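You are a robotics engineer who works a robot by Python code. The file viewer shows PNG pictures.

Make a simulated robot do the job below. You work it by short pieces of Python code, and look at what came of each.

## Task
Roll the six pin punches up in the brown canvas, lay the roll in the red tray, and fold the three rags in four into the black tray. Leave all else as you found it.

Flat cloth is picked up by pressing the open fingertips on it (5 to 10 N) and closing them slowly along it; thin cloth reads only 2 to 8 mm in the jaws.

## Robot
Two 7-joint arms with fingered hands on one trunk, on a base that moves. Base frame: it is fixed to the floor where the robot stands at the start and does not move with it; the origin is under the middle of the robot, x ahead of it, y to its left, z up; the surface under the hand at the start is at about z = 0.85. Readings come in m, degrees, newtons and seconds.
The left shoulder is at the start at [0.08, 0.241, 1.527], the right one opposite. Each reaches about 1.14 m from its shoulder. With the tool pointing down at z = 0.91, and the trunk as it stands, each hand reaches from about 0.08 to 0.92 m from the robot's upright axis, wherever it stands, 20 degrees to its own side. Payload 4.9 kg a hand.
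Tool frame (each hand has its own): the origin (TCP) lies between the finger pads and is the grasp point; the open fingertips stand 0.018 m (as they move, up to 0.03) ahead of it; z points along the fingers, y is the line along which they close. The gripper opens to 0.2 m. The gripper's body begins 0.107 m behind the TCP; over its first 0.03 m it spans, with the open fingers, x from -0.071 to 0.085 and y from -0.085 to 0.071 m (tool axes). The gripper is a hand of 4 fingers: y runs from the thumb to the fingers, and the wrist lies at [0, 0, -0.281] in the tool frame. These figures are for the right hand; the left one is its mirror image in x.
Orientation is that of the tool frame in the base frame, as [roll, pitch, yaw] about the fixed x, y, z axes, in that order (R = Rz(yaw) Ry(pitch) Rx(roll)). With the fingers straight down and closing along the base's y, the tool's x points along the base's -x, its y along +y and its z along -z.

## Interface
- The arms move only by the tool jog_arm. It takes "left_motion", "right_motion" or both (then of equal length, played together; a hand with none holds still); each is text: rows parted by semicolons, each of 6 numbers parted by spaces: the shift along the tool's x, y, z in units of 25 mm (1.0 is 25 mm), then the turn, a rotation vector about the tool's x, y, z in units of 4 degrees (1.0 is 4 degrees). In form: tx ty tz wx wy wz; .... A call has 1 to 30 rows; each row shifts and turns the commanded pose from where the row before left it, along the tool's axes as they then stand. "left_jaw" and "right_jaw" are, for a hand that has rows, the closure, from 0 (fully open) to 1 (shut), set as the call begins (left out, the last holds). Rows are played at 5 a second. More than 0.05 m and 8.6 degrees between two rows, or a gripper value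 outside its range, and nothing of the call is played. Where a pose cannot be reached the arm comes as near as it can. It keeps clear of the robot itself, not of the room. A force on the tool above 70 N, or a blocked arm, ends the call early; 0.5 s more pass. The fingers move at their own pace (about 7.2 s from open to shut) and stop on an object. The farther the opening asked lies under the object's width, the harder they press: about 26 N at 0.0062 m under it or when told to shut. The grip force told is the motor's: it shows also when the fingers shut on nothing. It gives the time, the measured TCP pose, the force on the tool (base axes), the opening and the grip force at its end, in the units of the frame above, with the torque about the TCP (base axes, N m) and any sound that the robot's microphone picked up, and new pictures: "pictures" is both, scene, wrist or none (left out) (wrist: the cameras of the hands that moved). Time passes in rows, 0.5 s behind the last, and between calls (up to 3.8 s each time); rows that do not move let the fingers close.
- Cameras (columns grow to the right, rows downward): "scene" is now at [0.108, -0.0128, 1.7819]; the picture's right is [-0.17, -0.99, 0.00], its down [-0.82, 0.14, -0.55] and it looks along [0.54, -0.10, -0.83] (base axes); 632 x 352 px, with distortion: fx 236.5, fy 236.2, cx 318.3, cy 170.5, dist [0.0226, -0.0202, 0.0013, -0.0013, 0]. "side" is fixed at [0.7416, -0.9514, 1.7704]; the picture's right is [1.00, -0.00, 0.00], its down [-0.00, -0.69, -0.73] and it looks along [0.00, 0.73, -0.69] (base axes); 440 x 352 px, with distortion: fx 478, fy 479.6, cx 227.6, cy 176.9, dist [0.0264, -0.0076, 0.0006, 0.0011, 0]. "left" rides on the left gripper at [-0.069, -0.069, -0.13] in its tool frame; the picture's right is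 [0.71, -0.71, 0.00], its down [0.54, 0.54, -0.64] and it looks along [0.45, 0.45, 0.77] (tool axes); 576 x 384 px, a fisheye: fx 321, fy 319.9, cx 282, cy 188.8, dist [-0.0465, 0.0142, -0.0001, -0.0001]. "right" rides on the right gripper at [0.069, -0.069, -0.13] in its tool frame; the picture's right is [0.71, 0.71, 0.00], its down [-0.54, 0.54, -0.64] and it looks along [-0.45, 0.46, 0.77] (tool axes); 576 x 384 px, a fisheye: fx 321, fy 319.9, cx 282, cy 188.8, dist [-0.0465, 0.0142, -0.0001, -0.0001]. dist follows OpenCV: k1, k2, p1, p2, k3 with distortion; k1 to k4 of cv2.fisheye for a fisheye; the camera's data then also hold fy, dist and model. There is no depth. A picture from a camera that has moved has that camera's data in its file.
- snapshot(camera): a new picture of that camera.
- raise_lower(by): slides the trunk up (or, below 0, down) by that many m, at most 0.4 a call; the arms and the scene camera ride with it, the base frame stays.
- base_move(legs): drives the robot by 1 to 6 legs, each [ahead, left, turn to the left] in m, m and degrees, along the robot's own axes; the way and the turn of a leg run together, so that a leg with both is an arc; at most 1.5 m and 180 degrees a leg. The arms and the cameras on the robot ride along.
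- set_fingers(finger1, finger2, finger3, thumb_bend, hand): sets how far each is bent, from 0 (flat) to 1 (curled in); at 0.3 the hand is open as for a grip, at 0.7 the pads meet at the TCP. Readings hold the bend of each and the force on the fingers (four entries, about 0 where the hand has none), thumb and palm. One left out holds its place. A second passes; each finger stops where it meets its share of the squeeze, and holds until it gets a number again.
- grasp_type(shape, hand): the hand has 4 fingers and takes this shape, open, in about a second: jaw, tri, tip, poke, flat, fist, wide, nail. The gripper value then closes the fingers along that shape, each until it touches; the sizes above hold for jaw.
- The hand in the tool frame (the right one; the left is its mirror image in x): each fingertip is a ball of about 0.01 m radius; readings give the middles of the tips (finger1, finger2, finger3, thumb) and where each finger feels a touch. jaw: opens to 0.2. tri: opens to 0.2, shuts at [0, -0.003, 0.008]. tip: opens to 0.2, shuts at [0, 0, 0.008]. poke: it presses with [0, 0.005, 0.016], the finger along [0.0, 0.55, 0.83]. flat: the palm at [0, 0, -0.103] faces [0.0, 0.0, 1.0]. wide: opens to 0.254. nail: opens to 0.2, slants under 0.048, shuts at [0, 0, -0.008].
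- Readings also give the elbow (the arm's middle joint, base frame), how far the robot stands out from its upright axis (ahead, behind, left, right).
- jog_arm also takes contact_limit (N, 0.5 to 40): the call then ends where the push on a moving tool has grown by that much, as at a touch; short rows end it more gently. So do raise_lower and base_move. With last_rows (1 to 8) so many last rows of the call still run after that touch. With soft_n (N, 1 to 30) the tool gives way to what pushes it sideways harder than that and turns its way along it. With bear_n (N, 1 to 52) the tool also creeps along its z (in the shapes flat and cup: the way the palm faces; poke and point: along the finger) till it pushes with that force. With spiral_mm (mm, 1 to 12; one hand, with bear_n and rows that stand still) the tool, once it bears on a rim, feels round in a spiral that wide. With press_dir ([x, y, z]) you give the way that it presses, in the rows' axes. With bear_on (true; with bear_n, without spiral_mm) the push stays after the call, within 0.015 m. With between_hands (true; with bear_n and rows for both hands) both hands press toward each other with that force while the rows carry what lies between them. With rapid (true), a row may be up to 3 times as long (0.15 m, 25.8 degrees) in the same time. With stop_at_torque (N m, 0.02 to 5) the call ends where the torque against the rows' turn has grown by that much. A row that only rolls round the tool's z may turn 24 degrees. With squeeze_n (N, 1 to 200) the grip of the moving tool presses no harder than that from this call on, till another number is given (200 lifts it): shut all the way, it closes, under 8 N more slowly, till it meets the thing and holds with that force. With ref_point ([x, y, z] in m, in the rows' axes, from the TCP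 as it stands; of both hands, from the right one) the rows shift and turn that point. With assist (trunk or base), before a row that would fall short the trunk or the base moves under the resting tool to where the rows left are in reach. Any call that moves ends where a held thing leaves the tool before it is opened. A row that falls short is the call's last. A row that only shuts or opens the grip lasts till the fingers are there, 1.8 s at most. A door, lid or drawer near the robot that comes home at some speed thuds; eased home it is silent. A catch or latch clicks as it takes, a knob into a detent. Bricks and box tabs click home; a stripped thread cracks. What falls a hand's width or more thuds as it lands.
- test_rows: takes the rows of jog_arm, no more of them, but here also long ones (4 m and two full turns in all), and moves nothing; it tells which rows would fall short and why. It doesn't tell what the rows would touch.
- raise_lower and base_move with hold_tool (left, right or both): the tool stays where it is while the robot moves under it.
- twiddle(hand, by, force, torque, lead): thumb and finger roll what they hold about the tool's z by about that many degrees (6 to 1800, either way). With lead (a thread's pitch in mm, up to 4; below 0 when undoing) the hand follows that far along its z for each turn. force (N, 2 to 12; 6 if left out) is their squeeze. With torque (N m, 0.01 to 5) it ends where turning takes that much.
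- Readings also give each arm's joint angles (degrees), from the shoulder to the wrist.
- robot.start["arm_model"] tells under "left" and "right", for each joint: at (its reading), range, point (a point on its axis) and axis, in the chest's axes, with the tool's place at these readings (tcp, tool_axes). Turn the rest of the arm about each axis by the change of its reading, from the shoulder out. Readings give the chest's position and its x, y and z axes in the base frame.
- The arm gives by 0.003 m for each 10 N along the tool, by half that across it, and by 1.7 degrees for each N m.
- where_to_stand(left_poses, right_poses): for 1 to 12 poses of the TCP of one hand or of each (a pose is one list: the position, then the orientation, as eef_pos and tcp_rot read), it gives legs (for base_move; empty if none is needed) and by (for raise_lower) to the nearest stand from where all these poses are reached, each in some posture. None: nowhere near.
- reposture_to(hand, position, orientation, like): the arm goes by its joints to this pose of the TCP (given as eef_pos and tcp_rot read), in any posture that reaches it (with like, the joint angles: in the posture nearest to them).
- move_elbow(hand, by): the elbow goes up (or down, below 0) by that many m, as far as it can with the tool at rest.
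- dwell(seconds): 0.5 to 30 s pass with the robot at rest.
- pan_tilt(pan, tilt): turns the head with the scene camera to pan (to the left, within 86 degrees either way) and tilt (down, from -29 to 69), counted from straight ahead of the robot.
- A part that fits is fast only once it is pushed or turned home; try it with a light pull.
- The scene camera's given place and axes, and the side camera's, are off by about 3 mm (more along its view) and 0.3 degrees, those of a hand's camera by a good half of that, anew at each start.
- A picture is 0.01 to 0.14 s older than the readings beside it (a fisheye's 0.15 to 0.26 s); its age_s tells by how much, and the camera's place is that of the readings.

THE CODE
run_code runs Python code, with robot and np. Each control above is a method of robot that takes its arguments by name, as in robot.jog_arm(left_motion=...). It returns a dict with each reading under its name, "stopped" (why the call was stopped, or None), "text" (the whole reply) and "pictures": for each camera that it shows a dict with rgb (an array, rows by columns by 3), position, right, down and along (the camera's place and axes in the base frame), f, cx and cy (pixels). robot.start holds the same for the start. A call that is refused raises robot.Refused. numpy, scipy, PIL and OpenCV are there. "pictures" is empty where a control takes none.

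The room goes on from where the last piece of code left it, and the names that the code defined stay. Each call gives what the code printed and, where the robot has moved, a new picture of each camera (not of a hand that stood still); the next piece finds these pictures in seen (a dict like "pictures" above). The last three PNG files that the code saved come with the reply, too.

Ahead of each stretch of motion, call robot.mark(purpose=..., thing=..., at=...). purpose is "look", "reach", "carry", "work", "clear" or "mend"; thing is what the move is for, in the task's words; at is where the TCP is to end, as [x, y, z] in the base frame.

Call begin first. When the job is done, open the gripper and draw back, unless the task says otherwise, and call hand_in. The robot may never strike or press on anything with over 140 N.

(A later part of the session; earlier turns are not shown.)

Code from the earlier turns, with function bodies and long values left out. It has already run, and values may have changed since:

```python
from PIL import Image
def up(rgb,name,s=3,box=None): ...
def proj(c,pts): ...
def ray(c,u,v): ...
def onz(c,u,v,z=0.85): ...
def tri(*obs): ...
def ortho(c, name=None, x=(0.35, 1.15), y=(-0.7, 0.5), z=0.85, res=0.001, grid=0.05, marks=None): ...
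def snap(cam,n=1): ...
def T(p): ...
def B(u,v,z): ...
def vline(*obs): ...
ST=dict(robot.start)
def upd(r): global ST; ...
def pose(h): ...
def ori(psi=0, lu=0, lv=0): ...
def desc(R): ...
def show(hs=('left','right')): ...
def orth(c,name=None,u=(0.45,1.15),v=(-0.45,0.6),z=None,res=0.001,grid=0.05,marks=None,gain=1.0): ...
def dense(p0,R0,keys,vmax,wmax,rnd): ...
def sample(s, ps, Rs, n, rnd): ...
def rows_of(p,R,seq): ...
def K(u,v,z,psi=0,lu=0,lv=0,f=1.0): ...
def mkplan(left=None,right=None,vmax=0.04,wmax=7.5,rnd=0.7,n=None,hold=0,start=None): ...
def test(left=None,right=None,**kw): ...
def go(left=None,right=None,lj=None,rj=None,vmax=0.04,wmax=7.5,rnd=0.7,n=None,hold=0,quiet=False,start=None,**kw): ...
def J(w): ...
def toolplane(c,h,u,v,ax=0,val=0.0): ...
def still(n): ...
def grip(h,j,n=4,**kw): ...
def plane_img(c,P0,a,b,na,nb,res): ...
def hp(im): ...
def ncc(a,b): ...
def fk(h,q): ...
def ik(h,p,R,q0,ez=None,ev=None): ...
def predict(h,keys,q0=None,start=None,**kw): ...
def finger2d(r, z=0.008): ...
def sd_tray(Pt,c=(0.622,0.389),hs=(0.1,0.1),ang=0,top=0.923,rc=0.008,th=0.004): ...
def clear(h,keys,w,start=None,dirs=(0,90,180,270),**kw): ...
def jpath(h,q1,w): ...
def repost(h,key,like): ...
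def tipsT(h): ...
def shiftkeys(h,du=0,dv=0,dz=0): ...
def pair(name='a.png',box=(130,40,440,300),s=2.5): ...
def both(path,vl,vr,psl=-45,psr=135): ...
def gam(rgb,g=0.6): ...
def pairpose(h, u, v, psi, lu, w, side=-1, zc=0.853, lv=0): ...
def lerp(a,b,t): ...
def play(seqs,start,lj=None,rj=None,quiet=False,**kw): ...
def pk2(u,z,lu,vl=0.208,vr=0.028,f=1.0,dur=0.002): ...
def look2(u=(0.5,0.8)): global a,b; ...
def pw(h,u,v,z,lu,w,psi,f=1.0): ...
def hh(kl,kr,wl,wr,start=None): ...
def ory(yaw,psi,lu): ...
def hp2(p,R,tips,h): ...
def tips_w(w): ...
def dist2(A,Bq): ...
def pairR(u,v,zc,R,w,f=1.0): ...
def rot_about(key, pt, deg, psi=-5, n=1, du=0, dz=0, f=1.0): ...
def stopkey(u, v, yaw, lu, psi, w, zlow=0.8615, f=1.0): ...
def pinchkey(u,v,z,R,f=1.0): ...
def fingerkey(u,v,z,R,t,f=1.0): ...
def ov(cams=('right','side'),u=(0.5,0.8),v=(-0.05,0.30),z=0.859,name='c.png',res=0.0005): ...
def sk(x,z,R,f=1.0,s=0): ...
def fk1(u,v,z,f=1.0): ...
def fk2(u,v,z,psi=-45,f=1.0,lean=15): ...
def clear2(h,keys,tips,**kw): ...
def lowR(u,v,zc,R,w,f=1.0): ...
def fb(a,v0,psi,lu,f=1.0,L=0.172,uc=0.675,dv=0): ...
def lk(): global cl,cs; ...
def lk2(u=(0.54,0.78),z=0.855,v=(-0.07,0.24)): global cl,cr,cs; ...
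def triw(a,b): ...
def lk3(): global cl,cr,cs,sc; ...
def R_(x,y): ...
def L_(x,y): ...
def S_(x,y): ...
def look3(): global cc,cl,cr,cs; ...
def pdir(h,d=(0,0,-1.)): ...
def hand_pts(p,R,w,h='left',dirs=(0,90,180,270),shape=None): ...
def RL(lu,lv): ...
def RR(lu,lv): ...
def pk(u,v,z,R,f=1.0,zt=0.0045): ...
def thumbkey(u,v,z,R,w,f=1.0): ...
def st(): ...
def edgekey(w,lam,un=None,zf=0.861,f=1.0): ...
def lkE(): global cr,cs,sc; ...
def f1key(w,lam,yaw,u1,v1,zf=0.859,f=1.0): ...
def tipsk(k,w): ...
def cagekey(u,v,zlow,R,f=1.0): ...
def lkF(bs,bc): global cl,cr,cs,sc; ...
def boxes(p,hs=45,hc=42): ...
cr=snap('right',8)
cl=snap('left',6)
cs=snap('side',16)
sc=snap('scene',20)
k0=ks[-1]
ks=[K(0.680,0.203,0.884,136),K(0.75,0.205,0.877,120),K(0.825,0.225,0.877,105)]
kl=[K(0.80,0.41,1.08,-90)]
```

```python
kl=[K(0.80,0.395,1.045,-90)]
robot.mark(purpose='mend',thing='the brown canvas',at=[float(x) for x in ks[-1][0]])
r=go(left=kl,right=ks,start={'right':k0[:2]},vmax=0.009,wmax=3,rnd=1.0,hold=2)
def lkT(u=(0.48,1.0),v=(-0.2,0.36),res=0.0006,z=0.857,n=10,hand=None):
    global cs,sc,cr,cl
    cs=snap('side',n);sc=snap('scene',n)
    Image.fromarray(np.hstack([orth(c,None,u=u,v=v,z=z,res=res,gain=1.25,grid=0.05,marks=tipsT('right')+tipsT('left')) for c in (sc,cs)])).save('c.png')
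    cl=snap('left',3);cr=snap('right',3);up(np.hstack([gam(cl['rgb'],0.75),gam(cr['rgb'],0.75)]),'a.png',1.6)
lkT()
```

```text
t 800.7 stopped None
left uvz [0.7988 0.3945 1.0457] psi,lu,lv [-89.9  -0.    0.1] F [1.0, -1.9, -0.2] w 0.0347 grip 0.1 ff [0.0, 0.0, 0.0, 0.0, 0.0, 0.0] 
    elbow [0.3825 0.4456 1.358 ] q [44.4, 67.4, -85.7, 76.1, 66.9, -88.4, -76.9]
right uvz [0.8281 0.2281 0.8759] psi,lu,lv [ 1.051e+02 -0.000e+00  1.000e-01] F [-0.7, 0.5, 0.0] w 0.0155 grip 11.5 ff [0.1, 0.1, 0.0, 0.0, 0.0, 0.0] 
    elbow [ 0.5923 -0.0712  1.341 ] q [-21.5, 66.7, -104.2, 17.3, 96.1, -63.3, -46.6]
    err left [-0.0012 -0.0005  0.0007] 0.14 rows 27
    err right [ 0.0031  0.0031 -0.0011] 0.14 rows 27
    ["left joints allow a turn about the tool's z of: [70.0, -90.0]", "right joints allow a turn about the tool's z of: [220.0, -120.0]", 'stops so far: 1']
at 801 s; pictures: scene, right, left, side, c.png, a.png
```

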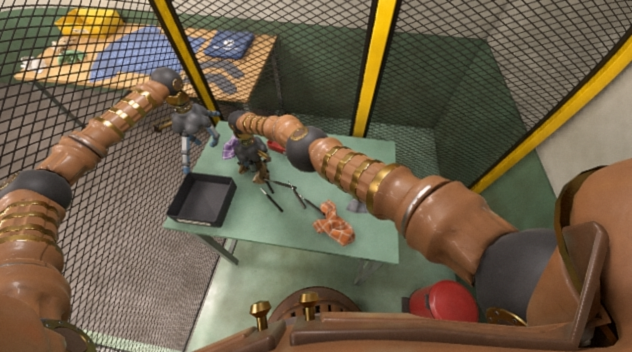

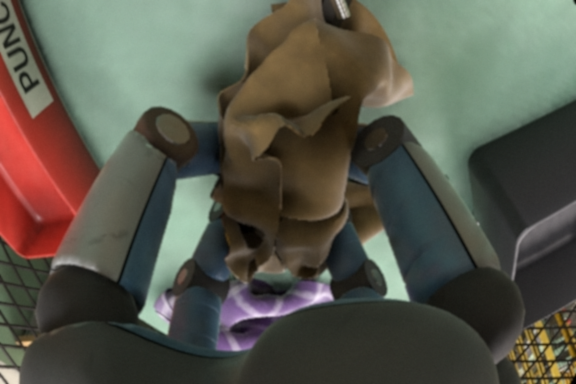

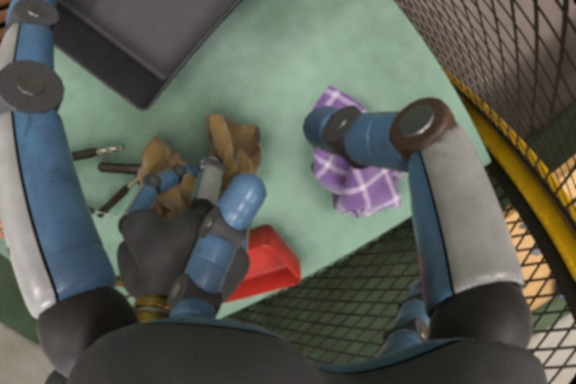

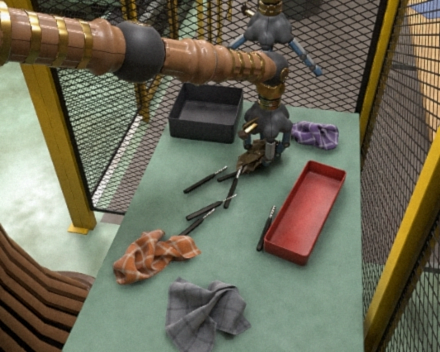

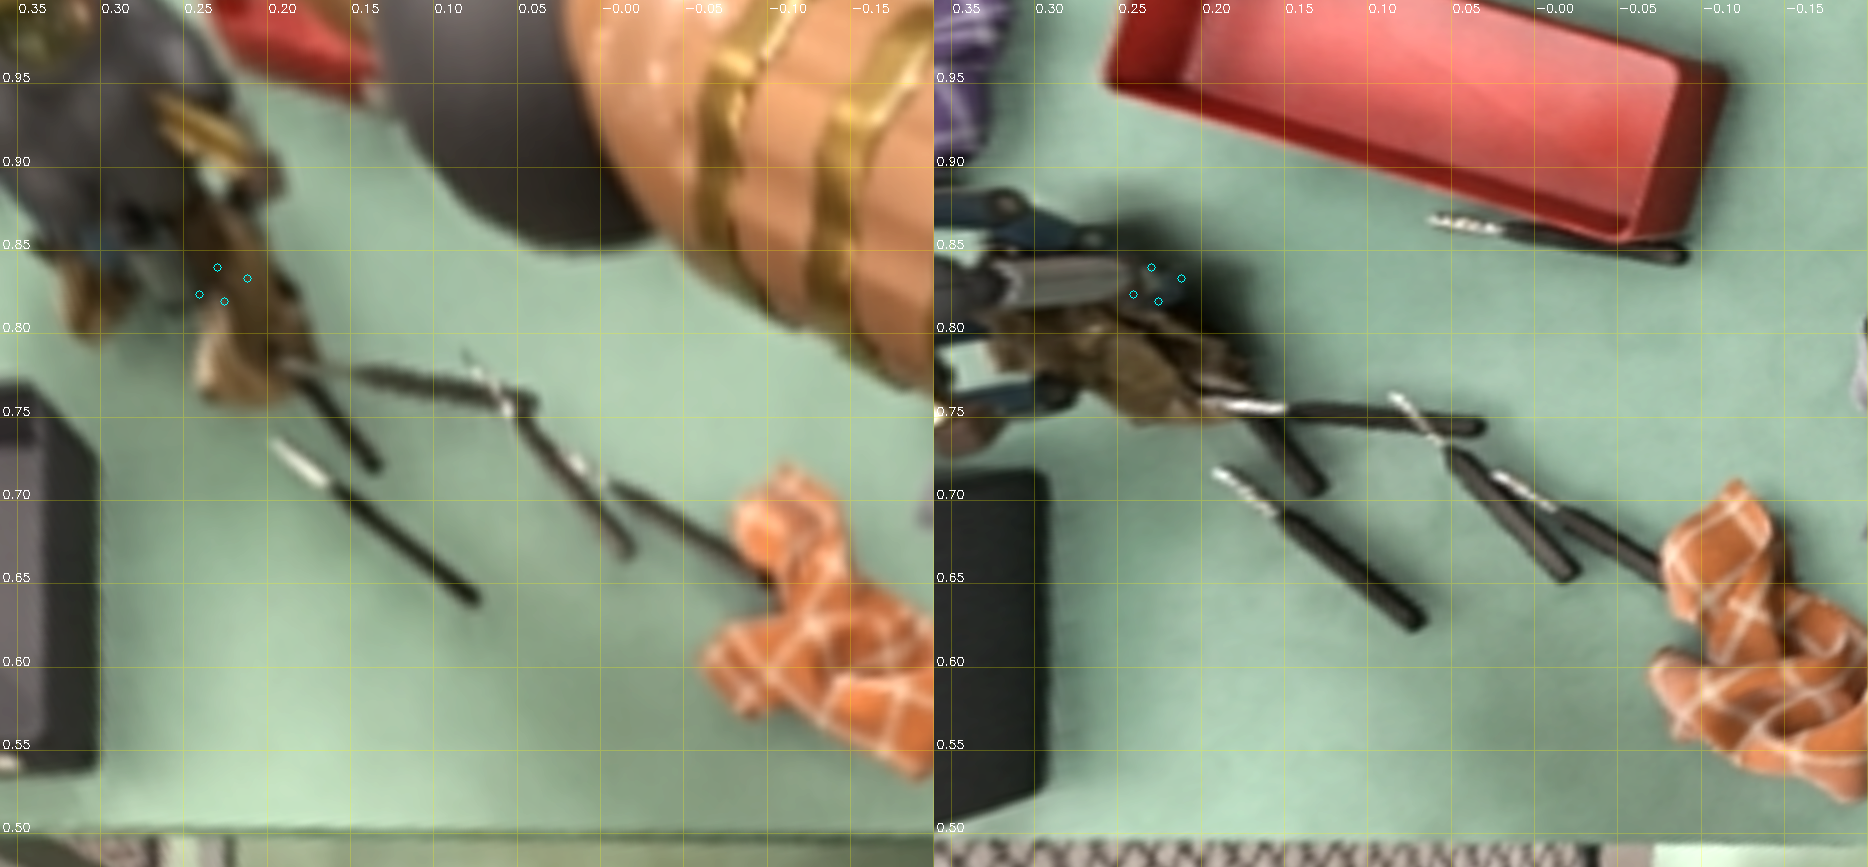

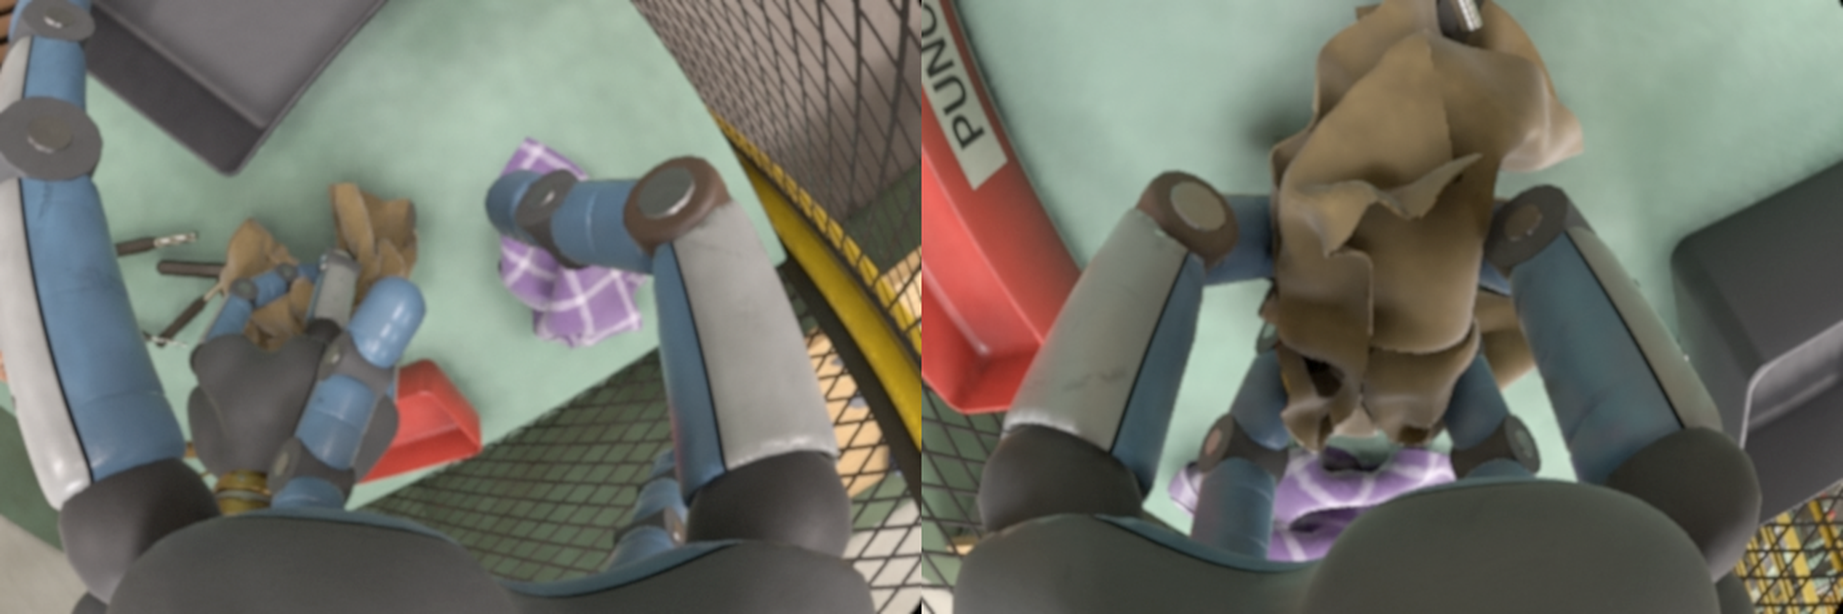

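```python
k0=ks[-1]
robot.mark(purpose='clear',thing='the brown canvas',at=[float(x) for x in B(0.80,0.2,0.97)])
r=grip('right',J(0.10),12)
ks=[K(0.822,0.222,0.93,107),K(0.80,0.19,0.965,115)]
r=go(right=ks,start={'right':k0[:2]},vmax=0.02,wmax=5,rnd=0.7,quiet=True)
k3=K(0.758,0.105,0.935,129)
robot.mark(purpose='reach',thing='a pin punch',at=[float(x) for x in B(0.758,0.11,0.869)])
r=go(right=[k3],rj=J(0.04),vmax=0.015,wmax=4,rnd=0.7,n=11,hold=1)
def lkR(u,v,z=0.857,res=0.0004,h='right'):
    global cs,cr,cl,sc
    c=snap(h,4);cs=snap('side',8)
    if h=='right': cr=c
    else: cl=c
    up(gam(c['rgb'],0.7),'a.png',2)
    Image.fromarray(np.hstack([orth(q,None,u=u,v=v,z=z,res=res,gain=1.3,grid=0.02,marks=tipsT(h)) for q in (c,cs)])).save('c.png')
lkR((0.60,0.90),(-0.04,0.32))
```

```text
t 804.3 stopped None
right uvz [0.8281 0.2281 0.8758] psi,lu,lv [ 1.05e+02 -1.00e-01  1.00e-01] F [-0.2, 0.7, -0.1] w 0.099 grip 0.1 ff [0.0, 0.1, 0.0, 0.0, 0.0, 0.0] 
    elbow [ 0.5923 -0.0712  1.341 ] q [-21.5, 66.7, -104.2, 17.3, 96.1, -63.3, -46.6]
   tips [[0.0602, 0.0001, 0.0088], [0.0009, 0.0609, 0.008], [-0.0592, 0.0002, 0.0078], [-0.0001, -0.06, 0.0083]]
t 808.5 stopped None
right uvz [0.7592 0.1043 0.9351] psi,lu,lv [ 1.293e+02 -1.000e-01 -1.000e-01] F [0.8, 0.9, 0.5] w 0.0399 grip 0.0 ff [0.0, 0.0, 0.0, 0.0, 0.0, 0.1] 
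    elbow [ 0.73   -0.2586  1.427 ] q [9.3, 79.7, -118.4, 79.9, 83.3, -60.3, -36.2]
    err right [ 0.0012 -0.0007  0.0001] 0.32 rows 12
    ["right joints allow a turn about the tool's z of: [210.0, -130.0]", 'stops so far: 1']
at 809 s; pictures: scene, right, side, a.png, c.png
```

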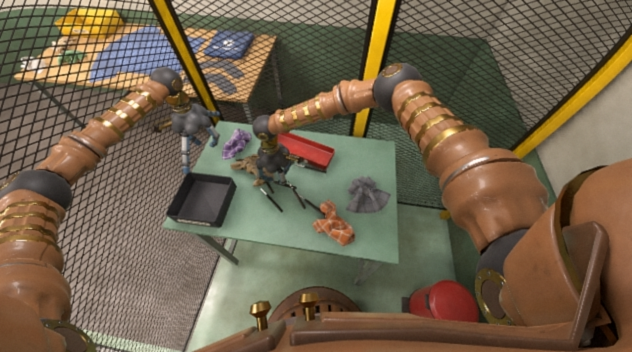

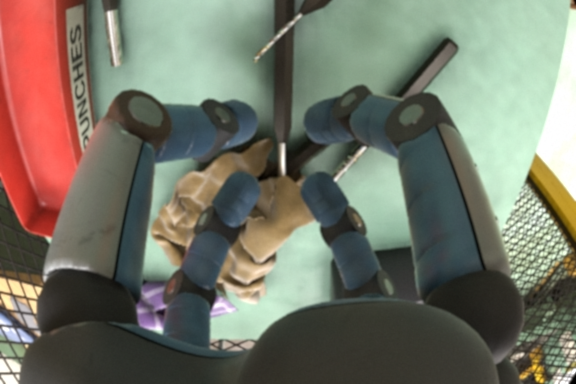

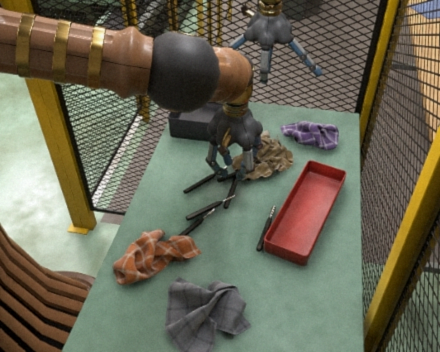

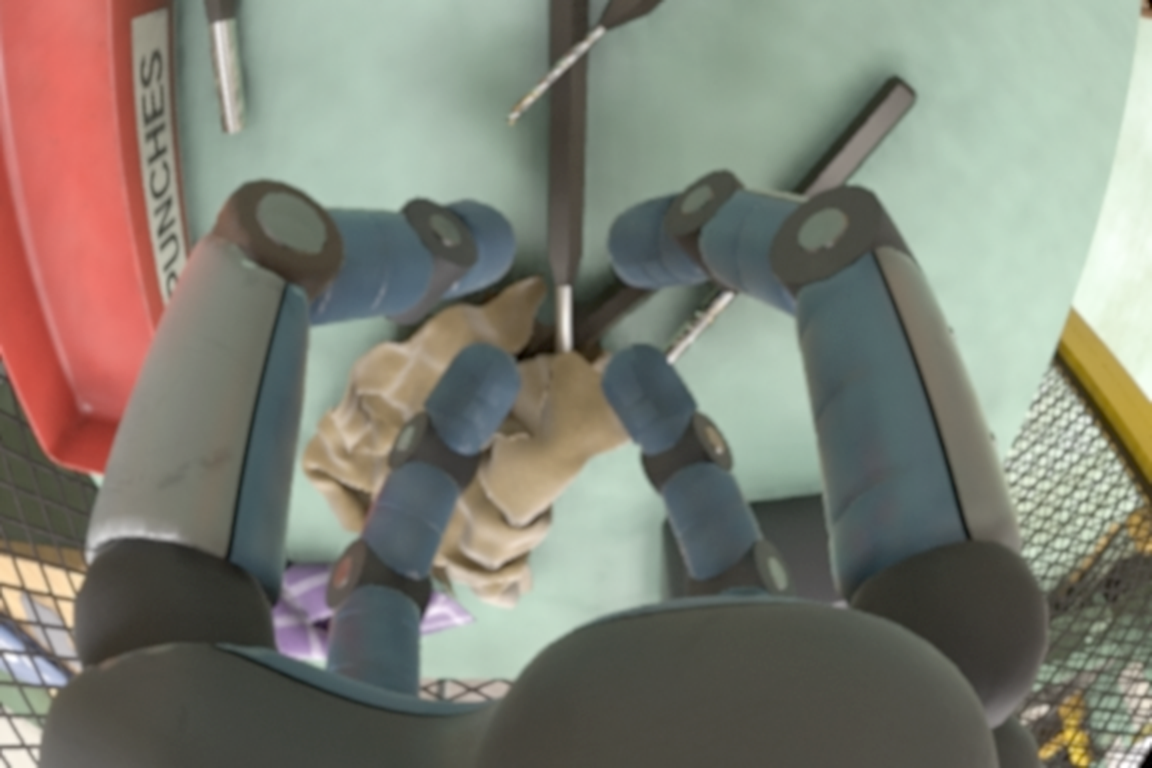

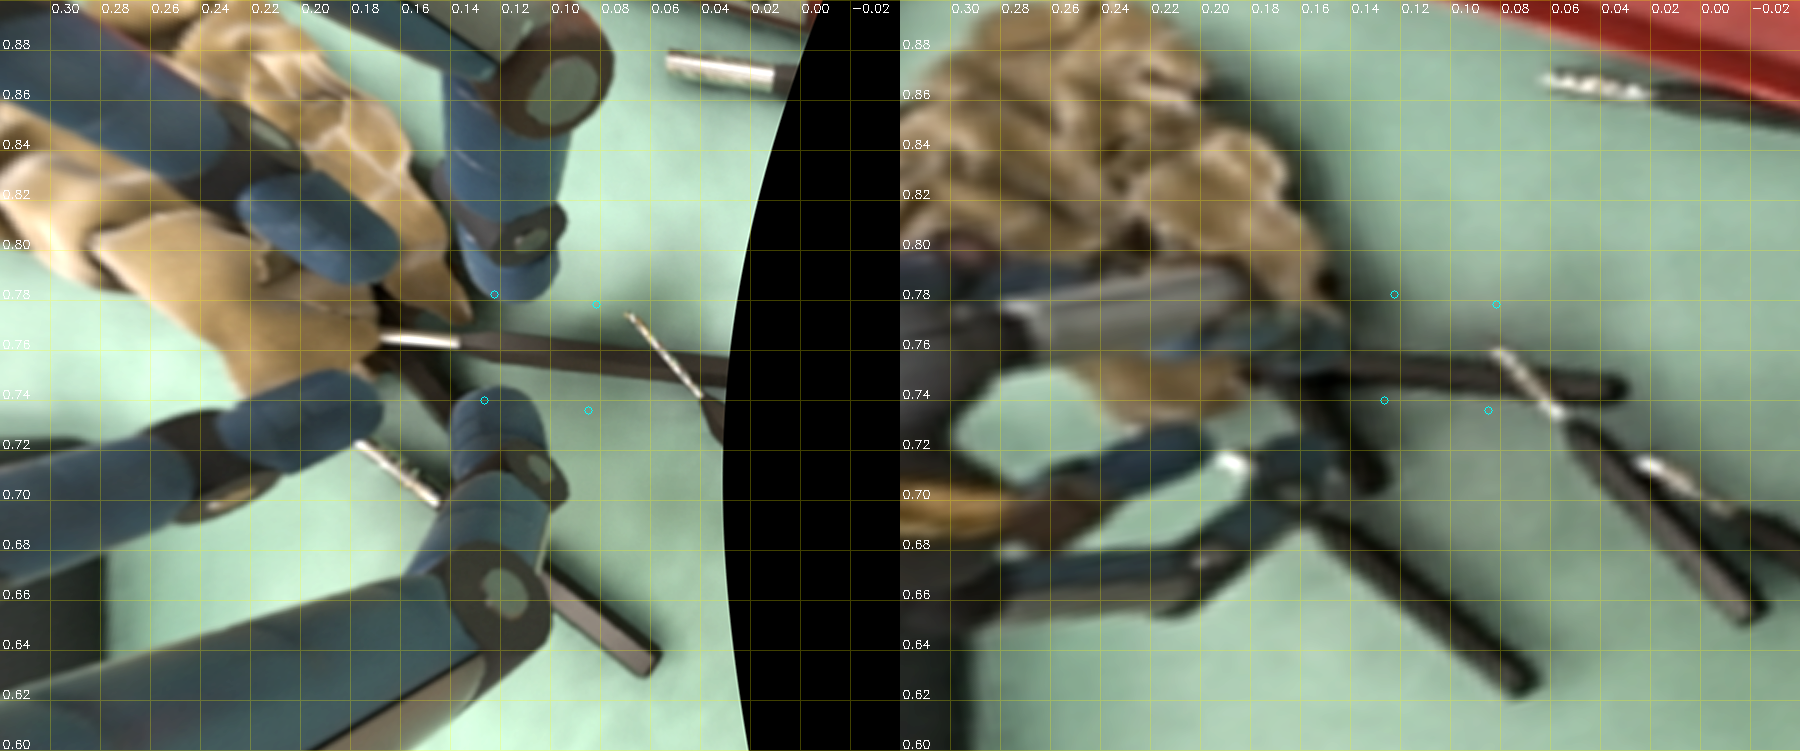

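```python
def pick(u,v,al,w=0.036,z=0.8675,h='right',via=(),start=None,vmax=0.02):
    psi=al+45 if h=='right' else al-45
    k=K(u,v,z,psi);kk=list(via)+[K(u,v,0.892,psi),(k[0],k[1],0.5)]
    robot.mark(purpose='reach',thing='a pin punch',at=[float(x) for x in k[0]])
    go(**{h:kk,h[0]+'j':J(w)},vmax=vmax,wmax=6,start=start,hold=1)
    print('  tips',np.round(tipsT(h),4).tolist())
    return k
k=pick(0.7585,0.100,84)
if tipsT('right')[0][2]<0.864:
    r=grip('right',1.0,6);st()
    cr=snap('right',2);up(gam(cr['rgb'],0.7),'a.png',2)
```

```text
t 810.5 stopped None
right uvz [0.7581 0.1009 0.8693] psi,lu,lv [1.288e+02 2.000e-01 1.000e-01] F [-0.2, 0.7, 3.6] w 0.0373 grip 0.1 ff [3.3, 0.5, 0.4, 0.0, 1.2, 0.0] 
    elbow [ 0.7134 -0.2454  1.383 ] q [7.1, 73.9, -120.1, 72.4, 81.8, -57.1, -38.7]
    err right [-0.0004  0.0009  0.0018] 0.28 rows 8
    ["right joints allow a turn about the tool's z of: [240.0, -130.0]", 'stops so far: 1']
  tips [[0.736, 0.0834, 0.8607], [0.741, 0.1219, 0.8621], [0.7794, 0.1182, 0.8605], [0.7757, 0.0787, 0.8613]]
t 813.2 stopped None
right uvz [0.7579 0.1009 0.8675] psi,lu,lv [1.288e+02 2.000e-01 1.000e-01] F [0.1, 1.1, 0.6] w 0.0224 grip 26.1 ff [26.9, 22.9, 22.5, 0.0, 25.7, 0.0] 
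    elbow [ 0.7134 -0.2454  1.382 ] q [7.1, 73.8, -120.2, 72.4, 81.6, -57.0, -38.5]
   tips [[0.0162, 0.0049, 0.0045], [0.0032, 0.015, 0.0045], [-0.0135, -0.0036, 0.0042], [-0.0003, -0.0166, 0.0059]]
  tipsT [[0.7422, 0.0946, 0.8631], [0.746, 0.1106, 0.863], [0.7706, 0.1066, 0.8633], [0.7685, 0.0882, 0.8616]] 
  bend [0.69, 0.69, 0.7, 0.66] touch [[0.0121, 0.0008, 0.0048], [-0.0011, 0.011, 0.005], [-0.0084, -0.0007, 0.0038], [0.0046, -0.011, 0.0062]] meanF [0.31, 0.86, 1.99]
at 813 s; pictures: scene, right, side, a.png
```

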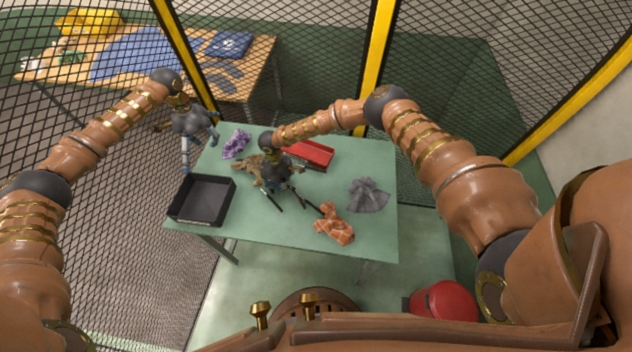

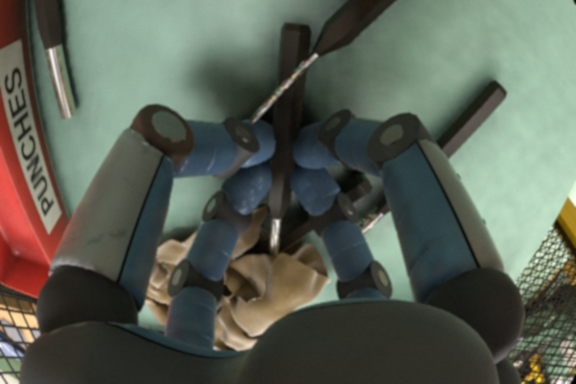

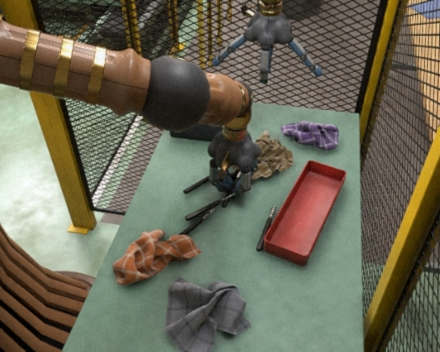

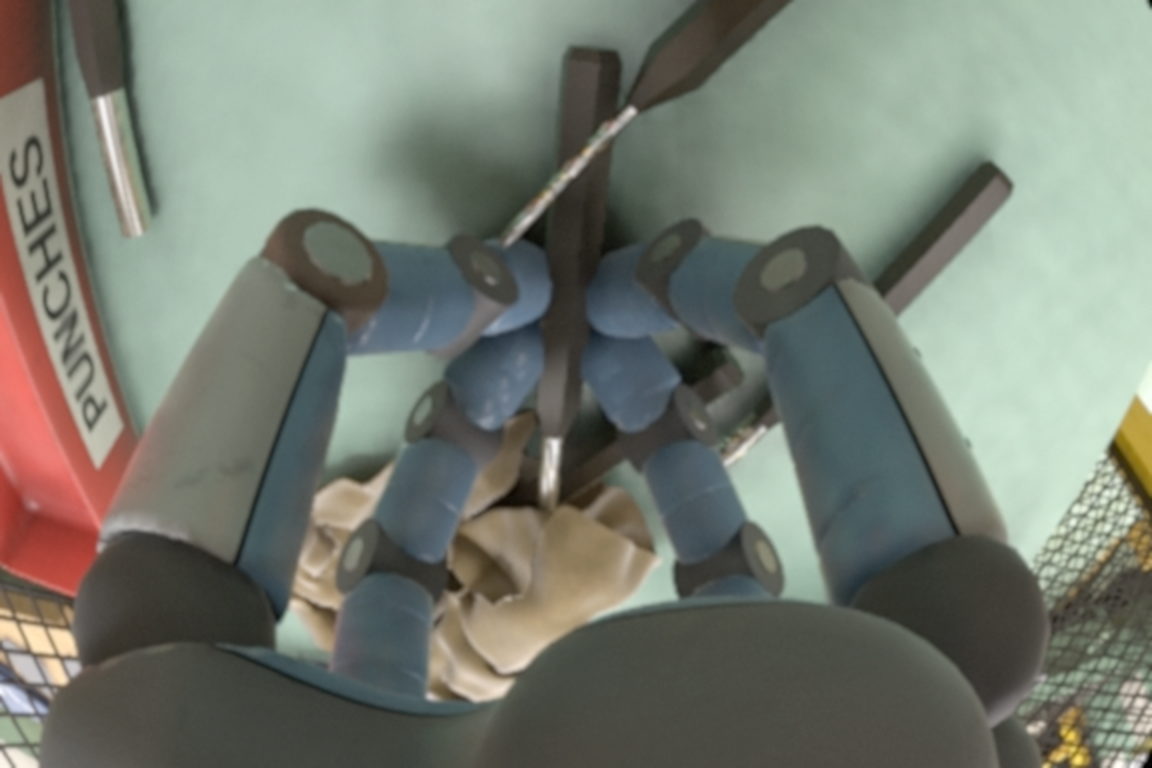

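```python
def place(keys,start,z=0.8692,w=0.034,h='right',vmax=0.035,thing='a pin punch',purpose='carry'):
    robot.mark(purpose=purpose,thing=thing,at=[float(x) for x in keys[-1][0]])
    go(**{h:keys},start=start,vmax=vmax,wmax=7,hold=0)
    grip(h,J(w),3)
ka=[K(0.80,0.095,0.871,129,f=0.4),K(0.83,0.05,0.935,132),K(0.975,-0.235,0.935,135),K(0.975,-0.24,0.885,135),K(0.975,-0.24,0.869,135,f=0.3)]
clear('right',ka,0.022);test(right=ka)
```

```text
right clearance mm black,red,table,lfence,bfence [126.2  23.5  -1.6 401.2  95.1] at rows [ 0  7  0  0 17]
18 rows: every row is in reach
right fingertips at the last pose, as now bent (base frame): [[0.901, -0.415, 0.863], [0.905, -0.399, 0.863], [0.931, -0.406, 0.865], [0.926, -0.423, 0.862]]
at 813 s; pictures: scene, side
```

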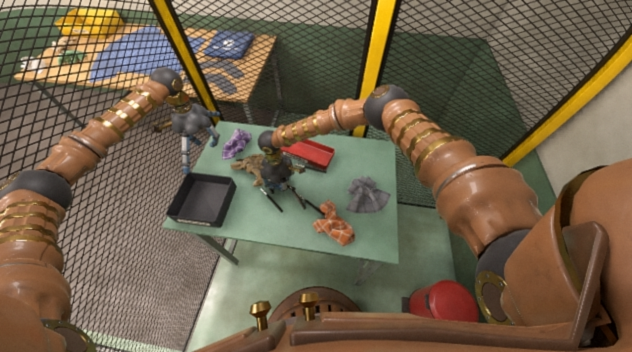

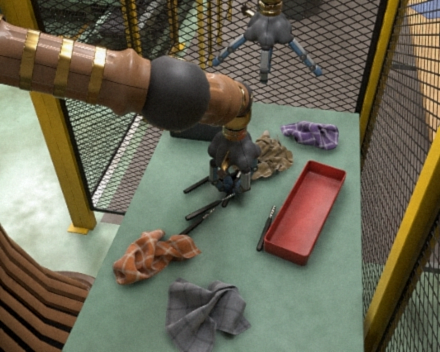

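```python
predict('right',ka)
place(ka,{'right':k[:2]},purpose='mend')
k3=K(0.672,0.115,0.93,98)
robot.mark(purpose='reach',thing='a pin punch',at=[float(x) for x in B(0.67,0.115,0.869)])
r=go(right=[K(0.972,-0.238,0.90,135,f=0.6),K(0.93,-0.19,0.945,130),k3],start={'right':ka[-1][:2]},vmax=0.04,wmax=7,hold=1)
lkR((0.58,0.88),(-0.10,0.26))
```

```text
right pred elbow v range -0.4762 -0.2408 end [ 0.7185 -0.4624  1.3882] q [  37.   75. -122.   62.   90.  -55.  -87.] maxerr 0.0
t 818.5 stopped None
right uvz [ 0.9732 -0.2391  0.8689] psi,lu,lv [ 1.348e+02 -1.000e-01 -2.000e-01] F [0.8, 3.8, -1.7] w 0.0234 grip 26.0 ff [29.7, 28.5, 29.3, 0.1, 28.2, 0.0] 
    elbow [ 0.719  -0.4721  1.395 ] q [37.7, 75.7, -123.0, 65.1, 89.7, -53.9, -84.9]
    err right [-0.0018  0.0009 -0.0001] 0.3 rows 20
    ["right joints allow a turn about the tool's z of: [260.0, -80.0]", 'stops so far: 1']
t 820.4 stopped None
right uvz [ 0.9735 -0.2388  0.8694] psi,lu,lv [ 1.348e+02 -1.000e-01 -1.000e-01] F [1.1, 2.8, 1.1] w 0.0347 grip 0.0 ff [1.3, 0.0, 0.0, 0.1, 0.3, 0.0] 
    elbow [ 0.7188 -0.4711  1.395 ] q [37.6, 75.7, -123.0, 65.0, 89.7, -54.0, -84.9]
   tips [[0.0253, 0.0012, 0.0087], [0.0, 0.0256, 0.0079], [-0.0257, -0.0011, 0.0072], [0.0002, -0.0258, 0.0081]]
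t 824.7 stopped None
right uvz [0.6714 0.1162 0.9299] psi,lu,lv [98.  -0.1  0.1] F [0.9, 0.8, -0.4] w 0.0333 grip 0.0 ff [0.1, 0.0, 0.0, 0.0, 0.1, 0.0] 
    elbow [ 0.7217 -0.252   1.404 ] q [8.3, 76.5, -116.4, 88.8, 75.1, -64.0, 7.3]
    err right [-0.0006  0.0012 -0.0001] 0.14 rows 16
    ["right joints allow a turn about the tool's z of: [200.0, -180.0]", 'stops so far: 1']
at 825 s; pictures: scene, right, side, a.png, c.png
```

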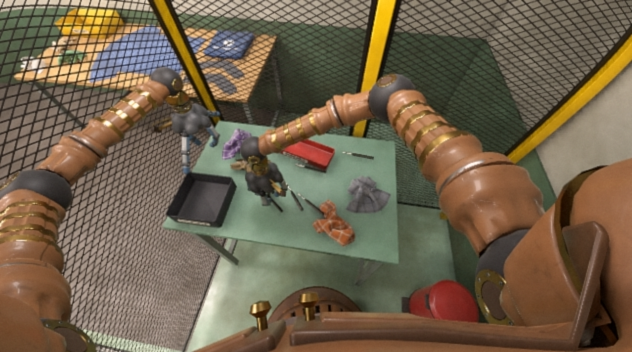

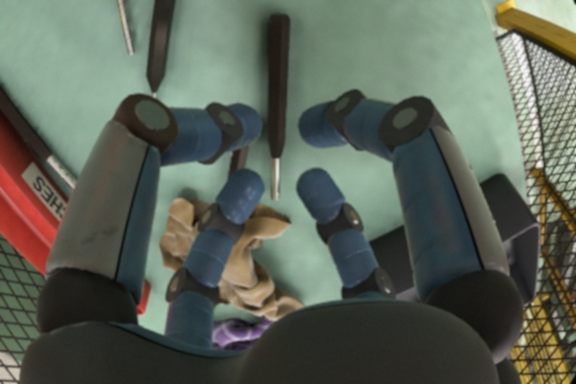

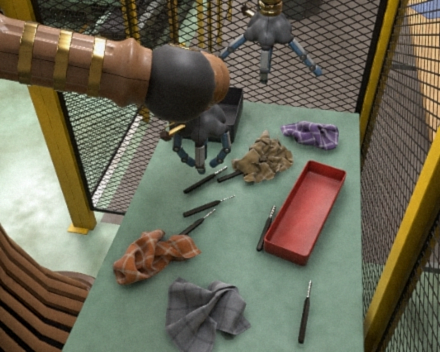

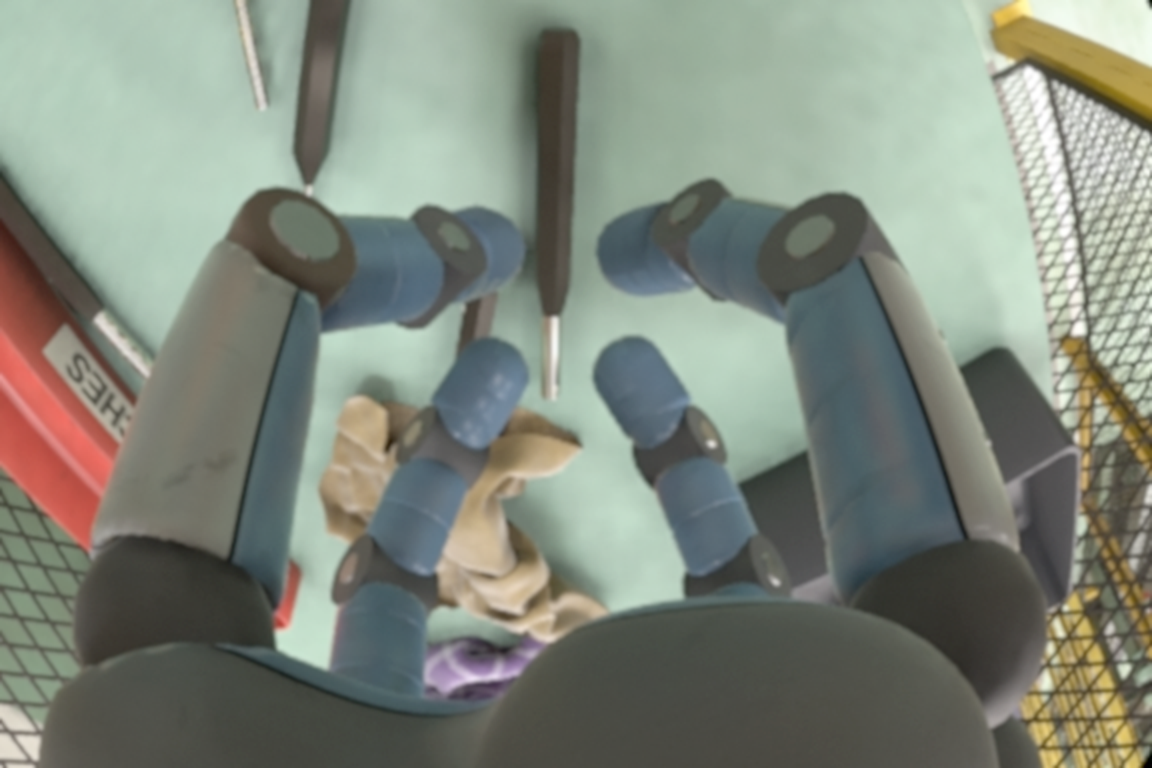

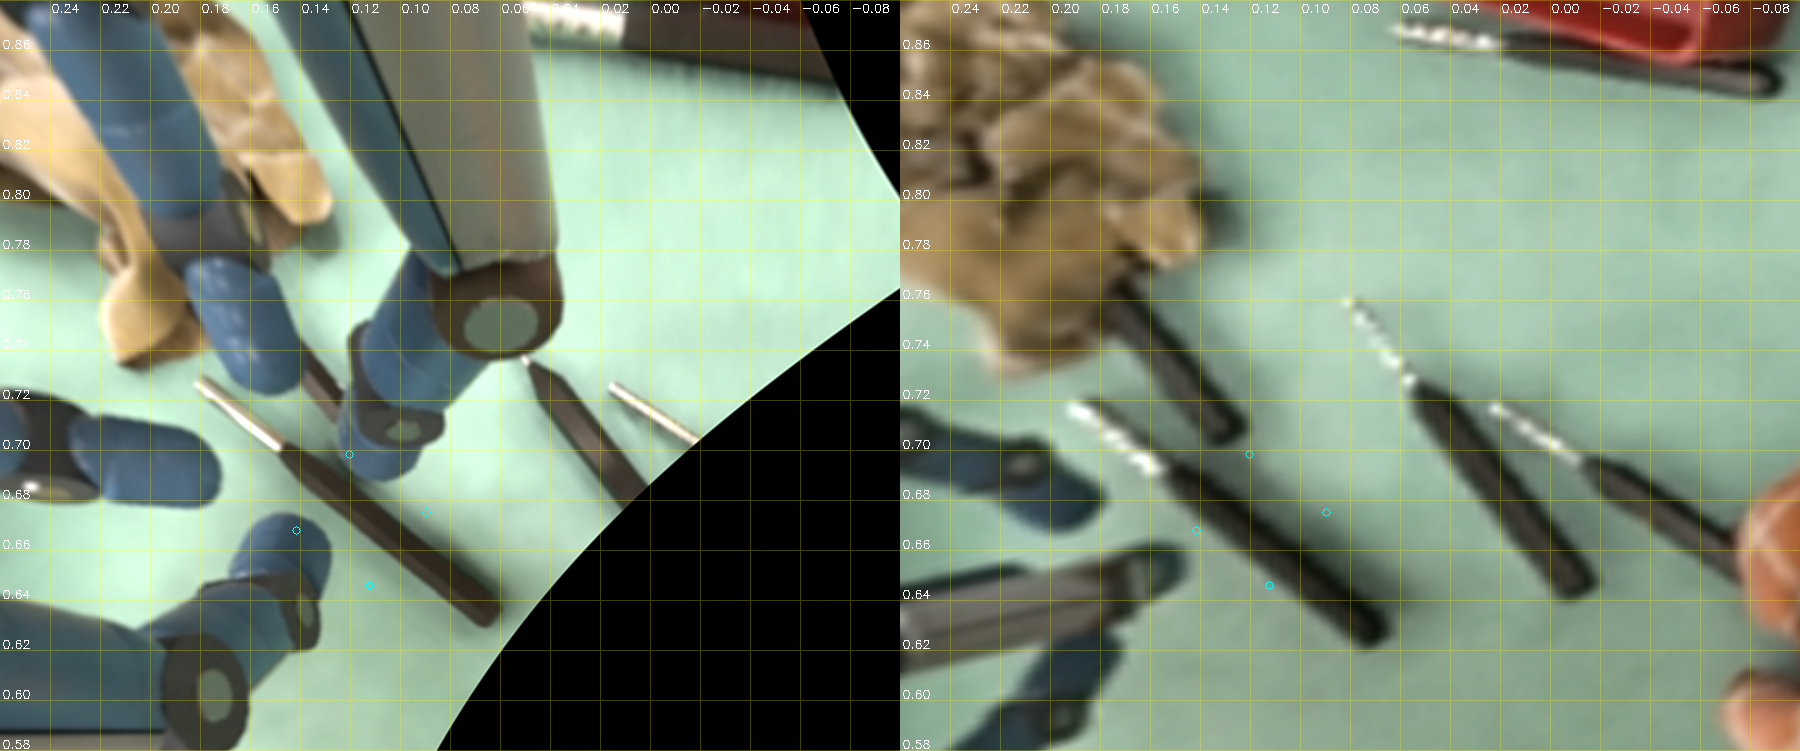

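```python
k=pick(0.6645,0.1030,51.5,w=0.034)
assert max(t[2] for t in tipsT('right'))<0.8645
r=grip('right',1.0,5);print(ST['right_finger forces'])
assert ST['right_gripper_width']>0.018 and min(np.array(ST['right_finger forces'])[[0,1,2,4]])>8
ka=[K(0.667,0.10,0.90,97,f=0.5),K(0.74,0.0,0.94,110),K(0.92,-0.245,0.935,135),K(0.922,-0.25,0.885,135),K(0.922,-0.25,0.8685,135,f=0.3)]
clear('right',ka,0.022)
place(ka,{'right':k[:2]},purpose='mend')
k3=K(0.738,0.150,0.93,92)
robot.mark(purpose='reach',thing='a pin punch',at=[float(x) for x in B(0.735,0.148,0.869)])
r=go(right=[K(0.92,-0.248,0.90,135,f=0.6),K(0.89,-0.19,0.945,130),k3],start={'right':ka[-1][:2]},vmax=0.04,wmax=7,hold=1)
lkR((0.60,0.90),(-0.06,0.30))
```

```text
t 826.3 stopped None
right uvz [0.6648 0.1034 0.8697] psi,lu,lv [96.5  0.  -0.1] F [2.4, -0.1, 6.0] w 0.0337 grip 0.1 ff [0.0, 0.0, 1.4, 0.0, 3.9, 0.0] 
    elbow [ 0.7097 -0.2532  1.3669] q [8.0, 71.7, -119.3, 84.8, 71.6, -60.4, 8.1]
    err right [0.0003 0.0004 0.0022] 0.1 rows 8
    ["right joints allow a turn about the tool's z of: [200.0, -180.0]", 'stops so far: 1']
  tips [[0.6392, 0.1003, 0.8612], [0.6619, 0.1289, 0.8618], [0.6918, 0.1068, 0.8613], [0.668, 0.0768, 0.862]]
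t 828.6 stopped None
right uvz [0.6646 0.1037 0.8685] psi,lu,lv [96.5  0.  -0.3] F [-0.2, 0.1, 0.9] w 0.0211 grip 25.4 ff [28.7, 24.2, 23.6, 0.0, 22.6, 0.0] 
    elbow [ 0.7097 -0.2532  1.366 ] q [8.1, 71.6, -119.3, 84.8, 71.5, -60.2, 8.1]
   tips [[0.0146, 0.0043, 0.004], [0.0034, 0.0159, 0.0041], [-0.0126, -0.0043, 0.0042], [-0.0003, -0.015, 0.0065]]
[28.7, 24.2, 23.6, 0.0, 22.6, 0.0]
right clearance mm black,red,table,lfence,bfence [110.   36.1  -1.  386.  148.1] at rows [ 0  8 16  0 16]
t 832.9 stopped None
right uvz [ 0.9221 -0.251   0.8692] psi,lu,lv [ 1.349e+02 -1.000e-01  1.000e-01] F [-1.2, 0.3, 8.7] w 0.0215 grip 25.9 ff [33.7, 33.3, 30.3, 0.0, 32.1, 0.0] 
    elbow [ 0.7095 -0.5093  1.404 ] q [42.7, 77.0, -125.2, 76.7, 83.2, -53.0, -76.4]
    err right [ 0.0001 -0.001   0.0007] 0.14 rows 19
    ["right joints allow a turn about the tool's z of: [280.0, -90.0]", 'stops so far: 1']
t 836.0 stopped None
right uvz [ 0.9223 -0.2494  0.8697] psi,lu,lv [ 1.349e+02 -1.000e-01  1.000e-01] F [1.3, 0.5, 0.3] w 0.035 grip 0.1 ff [0.1, 0.2, 0.1, 0.0, 0.1, 0.1] 
    elbow [ 0.7095 -0.5093  1.404 ] q [42.6, 77.1, -125.1, 76.8, 83.2, -53.2, -76.3]
   tips [[0.0278, -0.0003, 0.0082], [0.0002, 0.0274, 0.0076], [-0.0272, 0.0002, 0.0082], [-0.0005, -0.0277, 0.0081]]
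t 839.9 stopped None
right uvz [0.7386 0.1504 0.9302] psi,lu,lv [91.8  0.  -0.2] F [-1.9, 2.5, 0.3] w 0.035 grip 0.0 ff [0.0, 0.0, 0.0, 0.1, 0.1, 0.0] 
    elbow [ 0.7113 -0.2285  1.394 ] q [5.1, 74.5, -112.0, 74.8, 79.3, -65.0, 1.3]
    err right [0.0006 0.0004 0.0002] 0.28 rows 16
    ["right joints allow a turn about the tool's z of: [200.0, -170.0]", 'stops so far: 1']
at 840 s; pictures: scene, right, side, a.png, c.png
```

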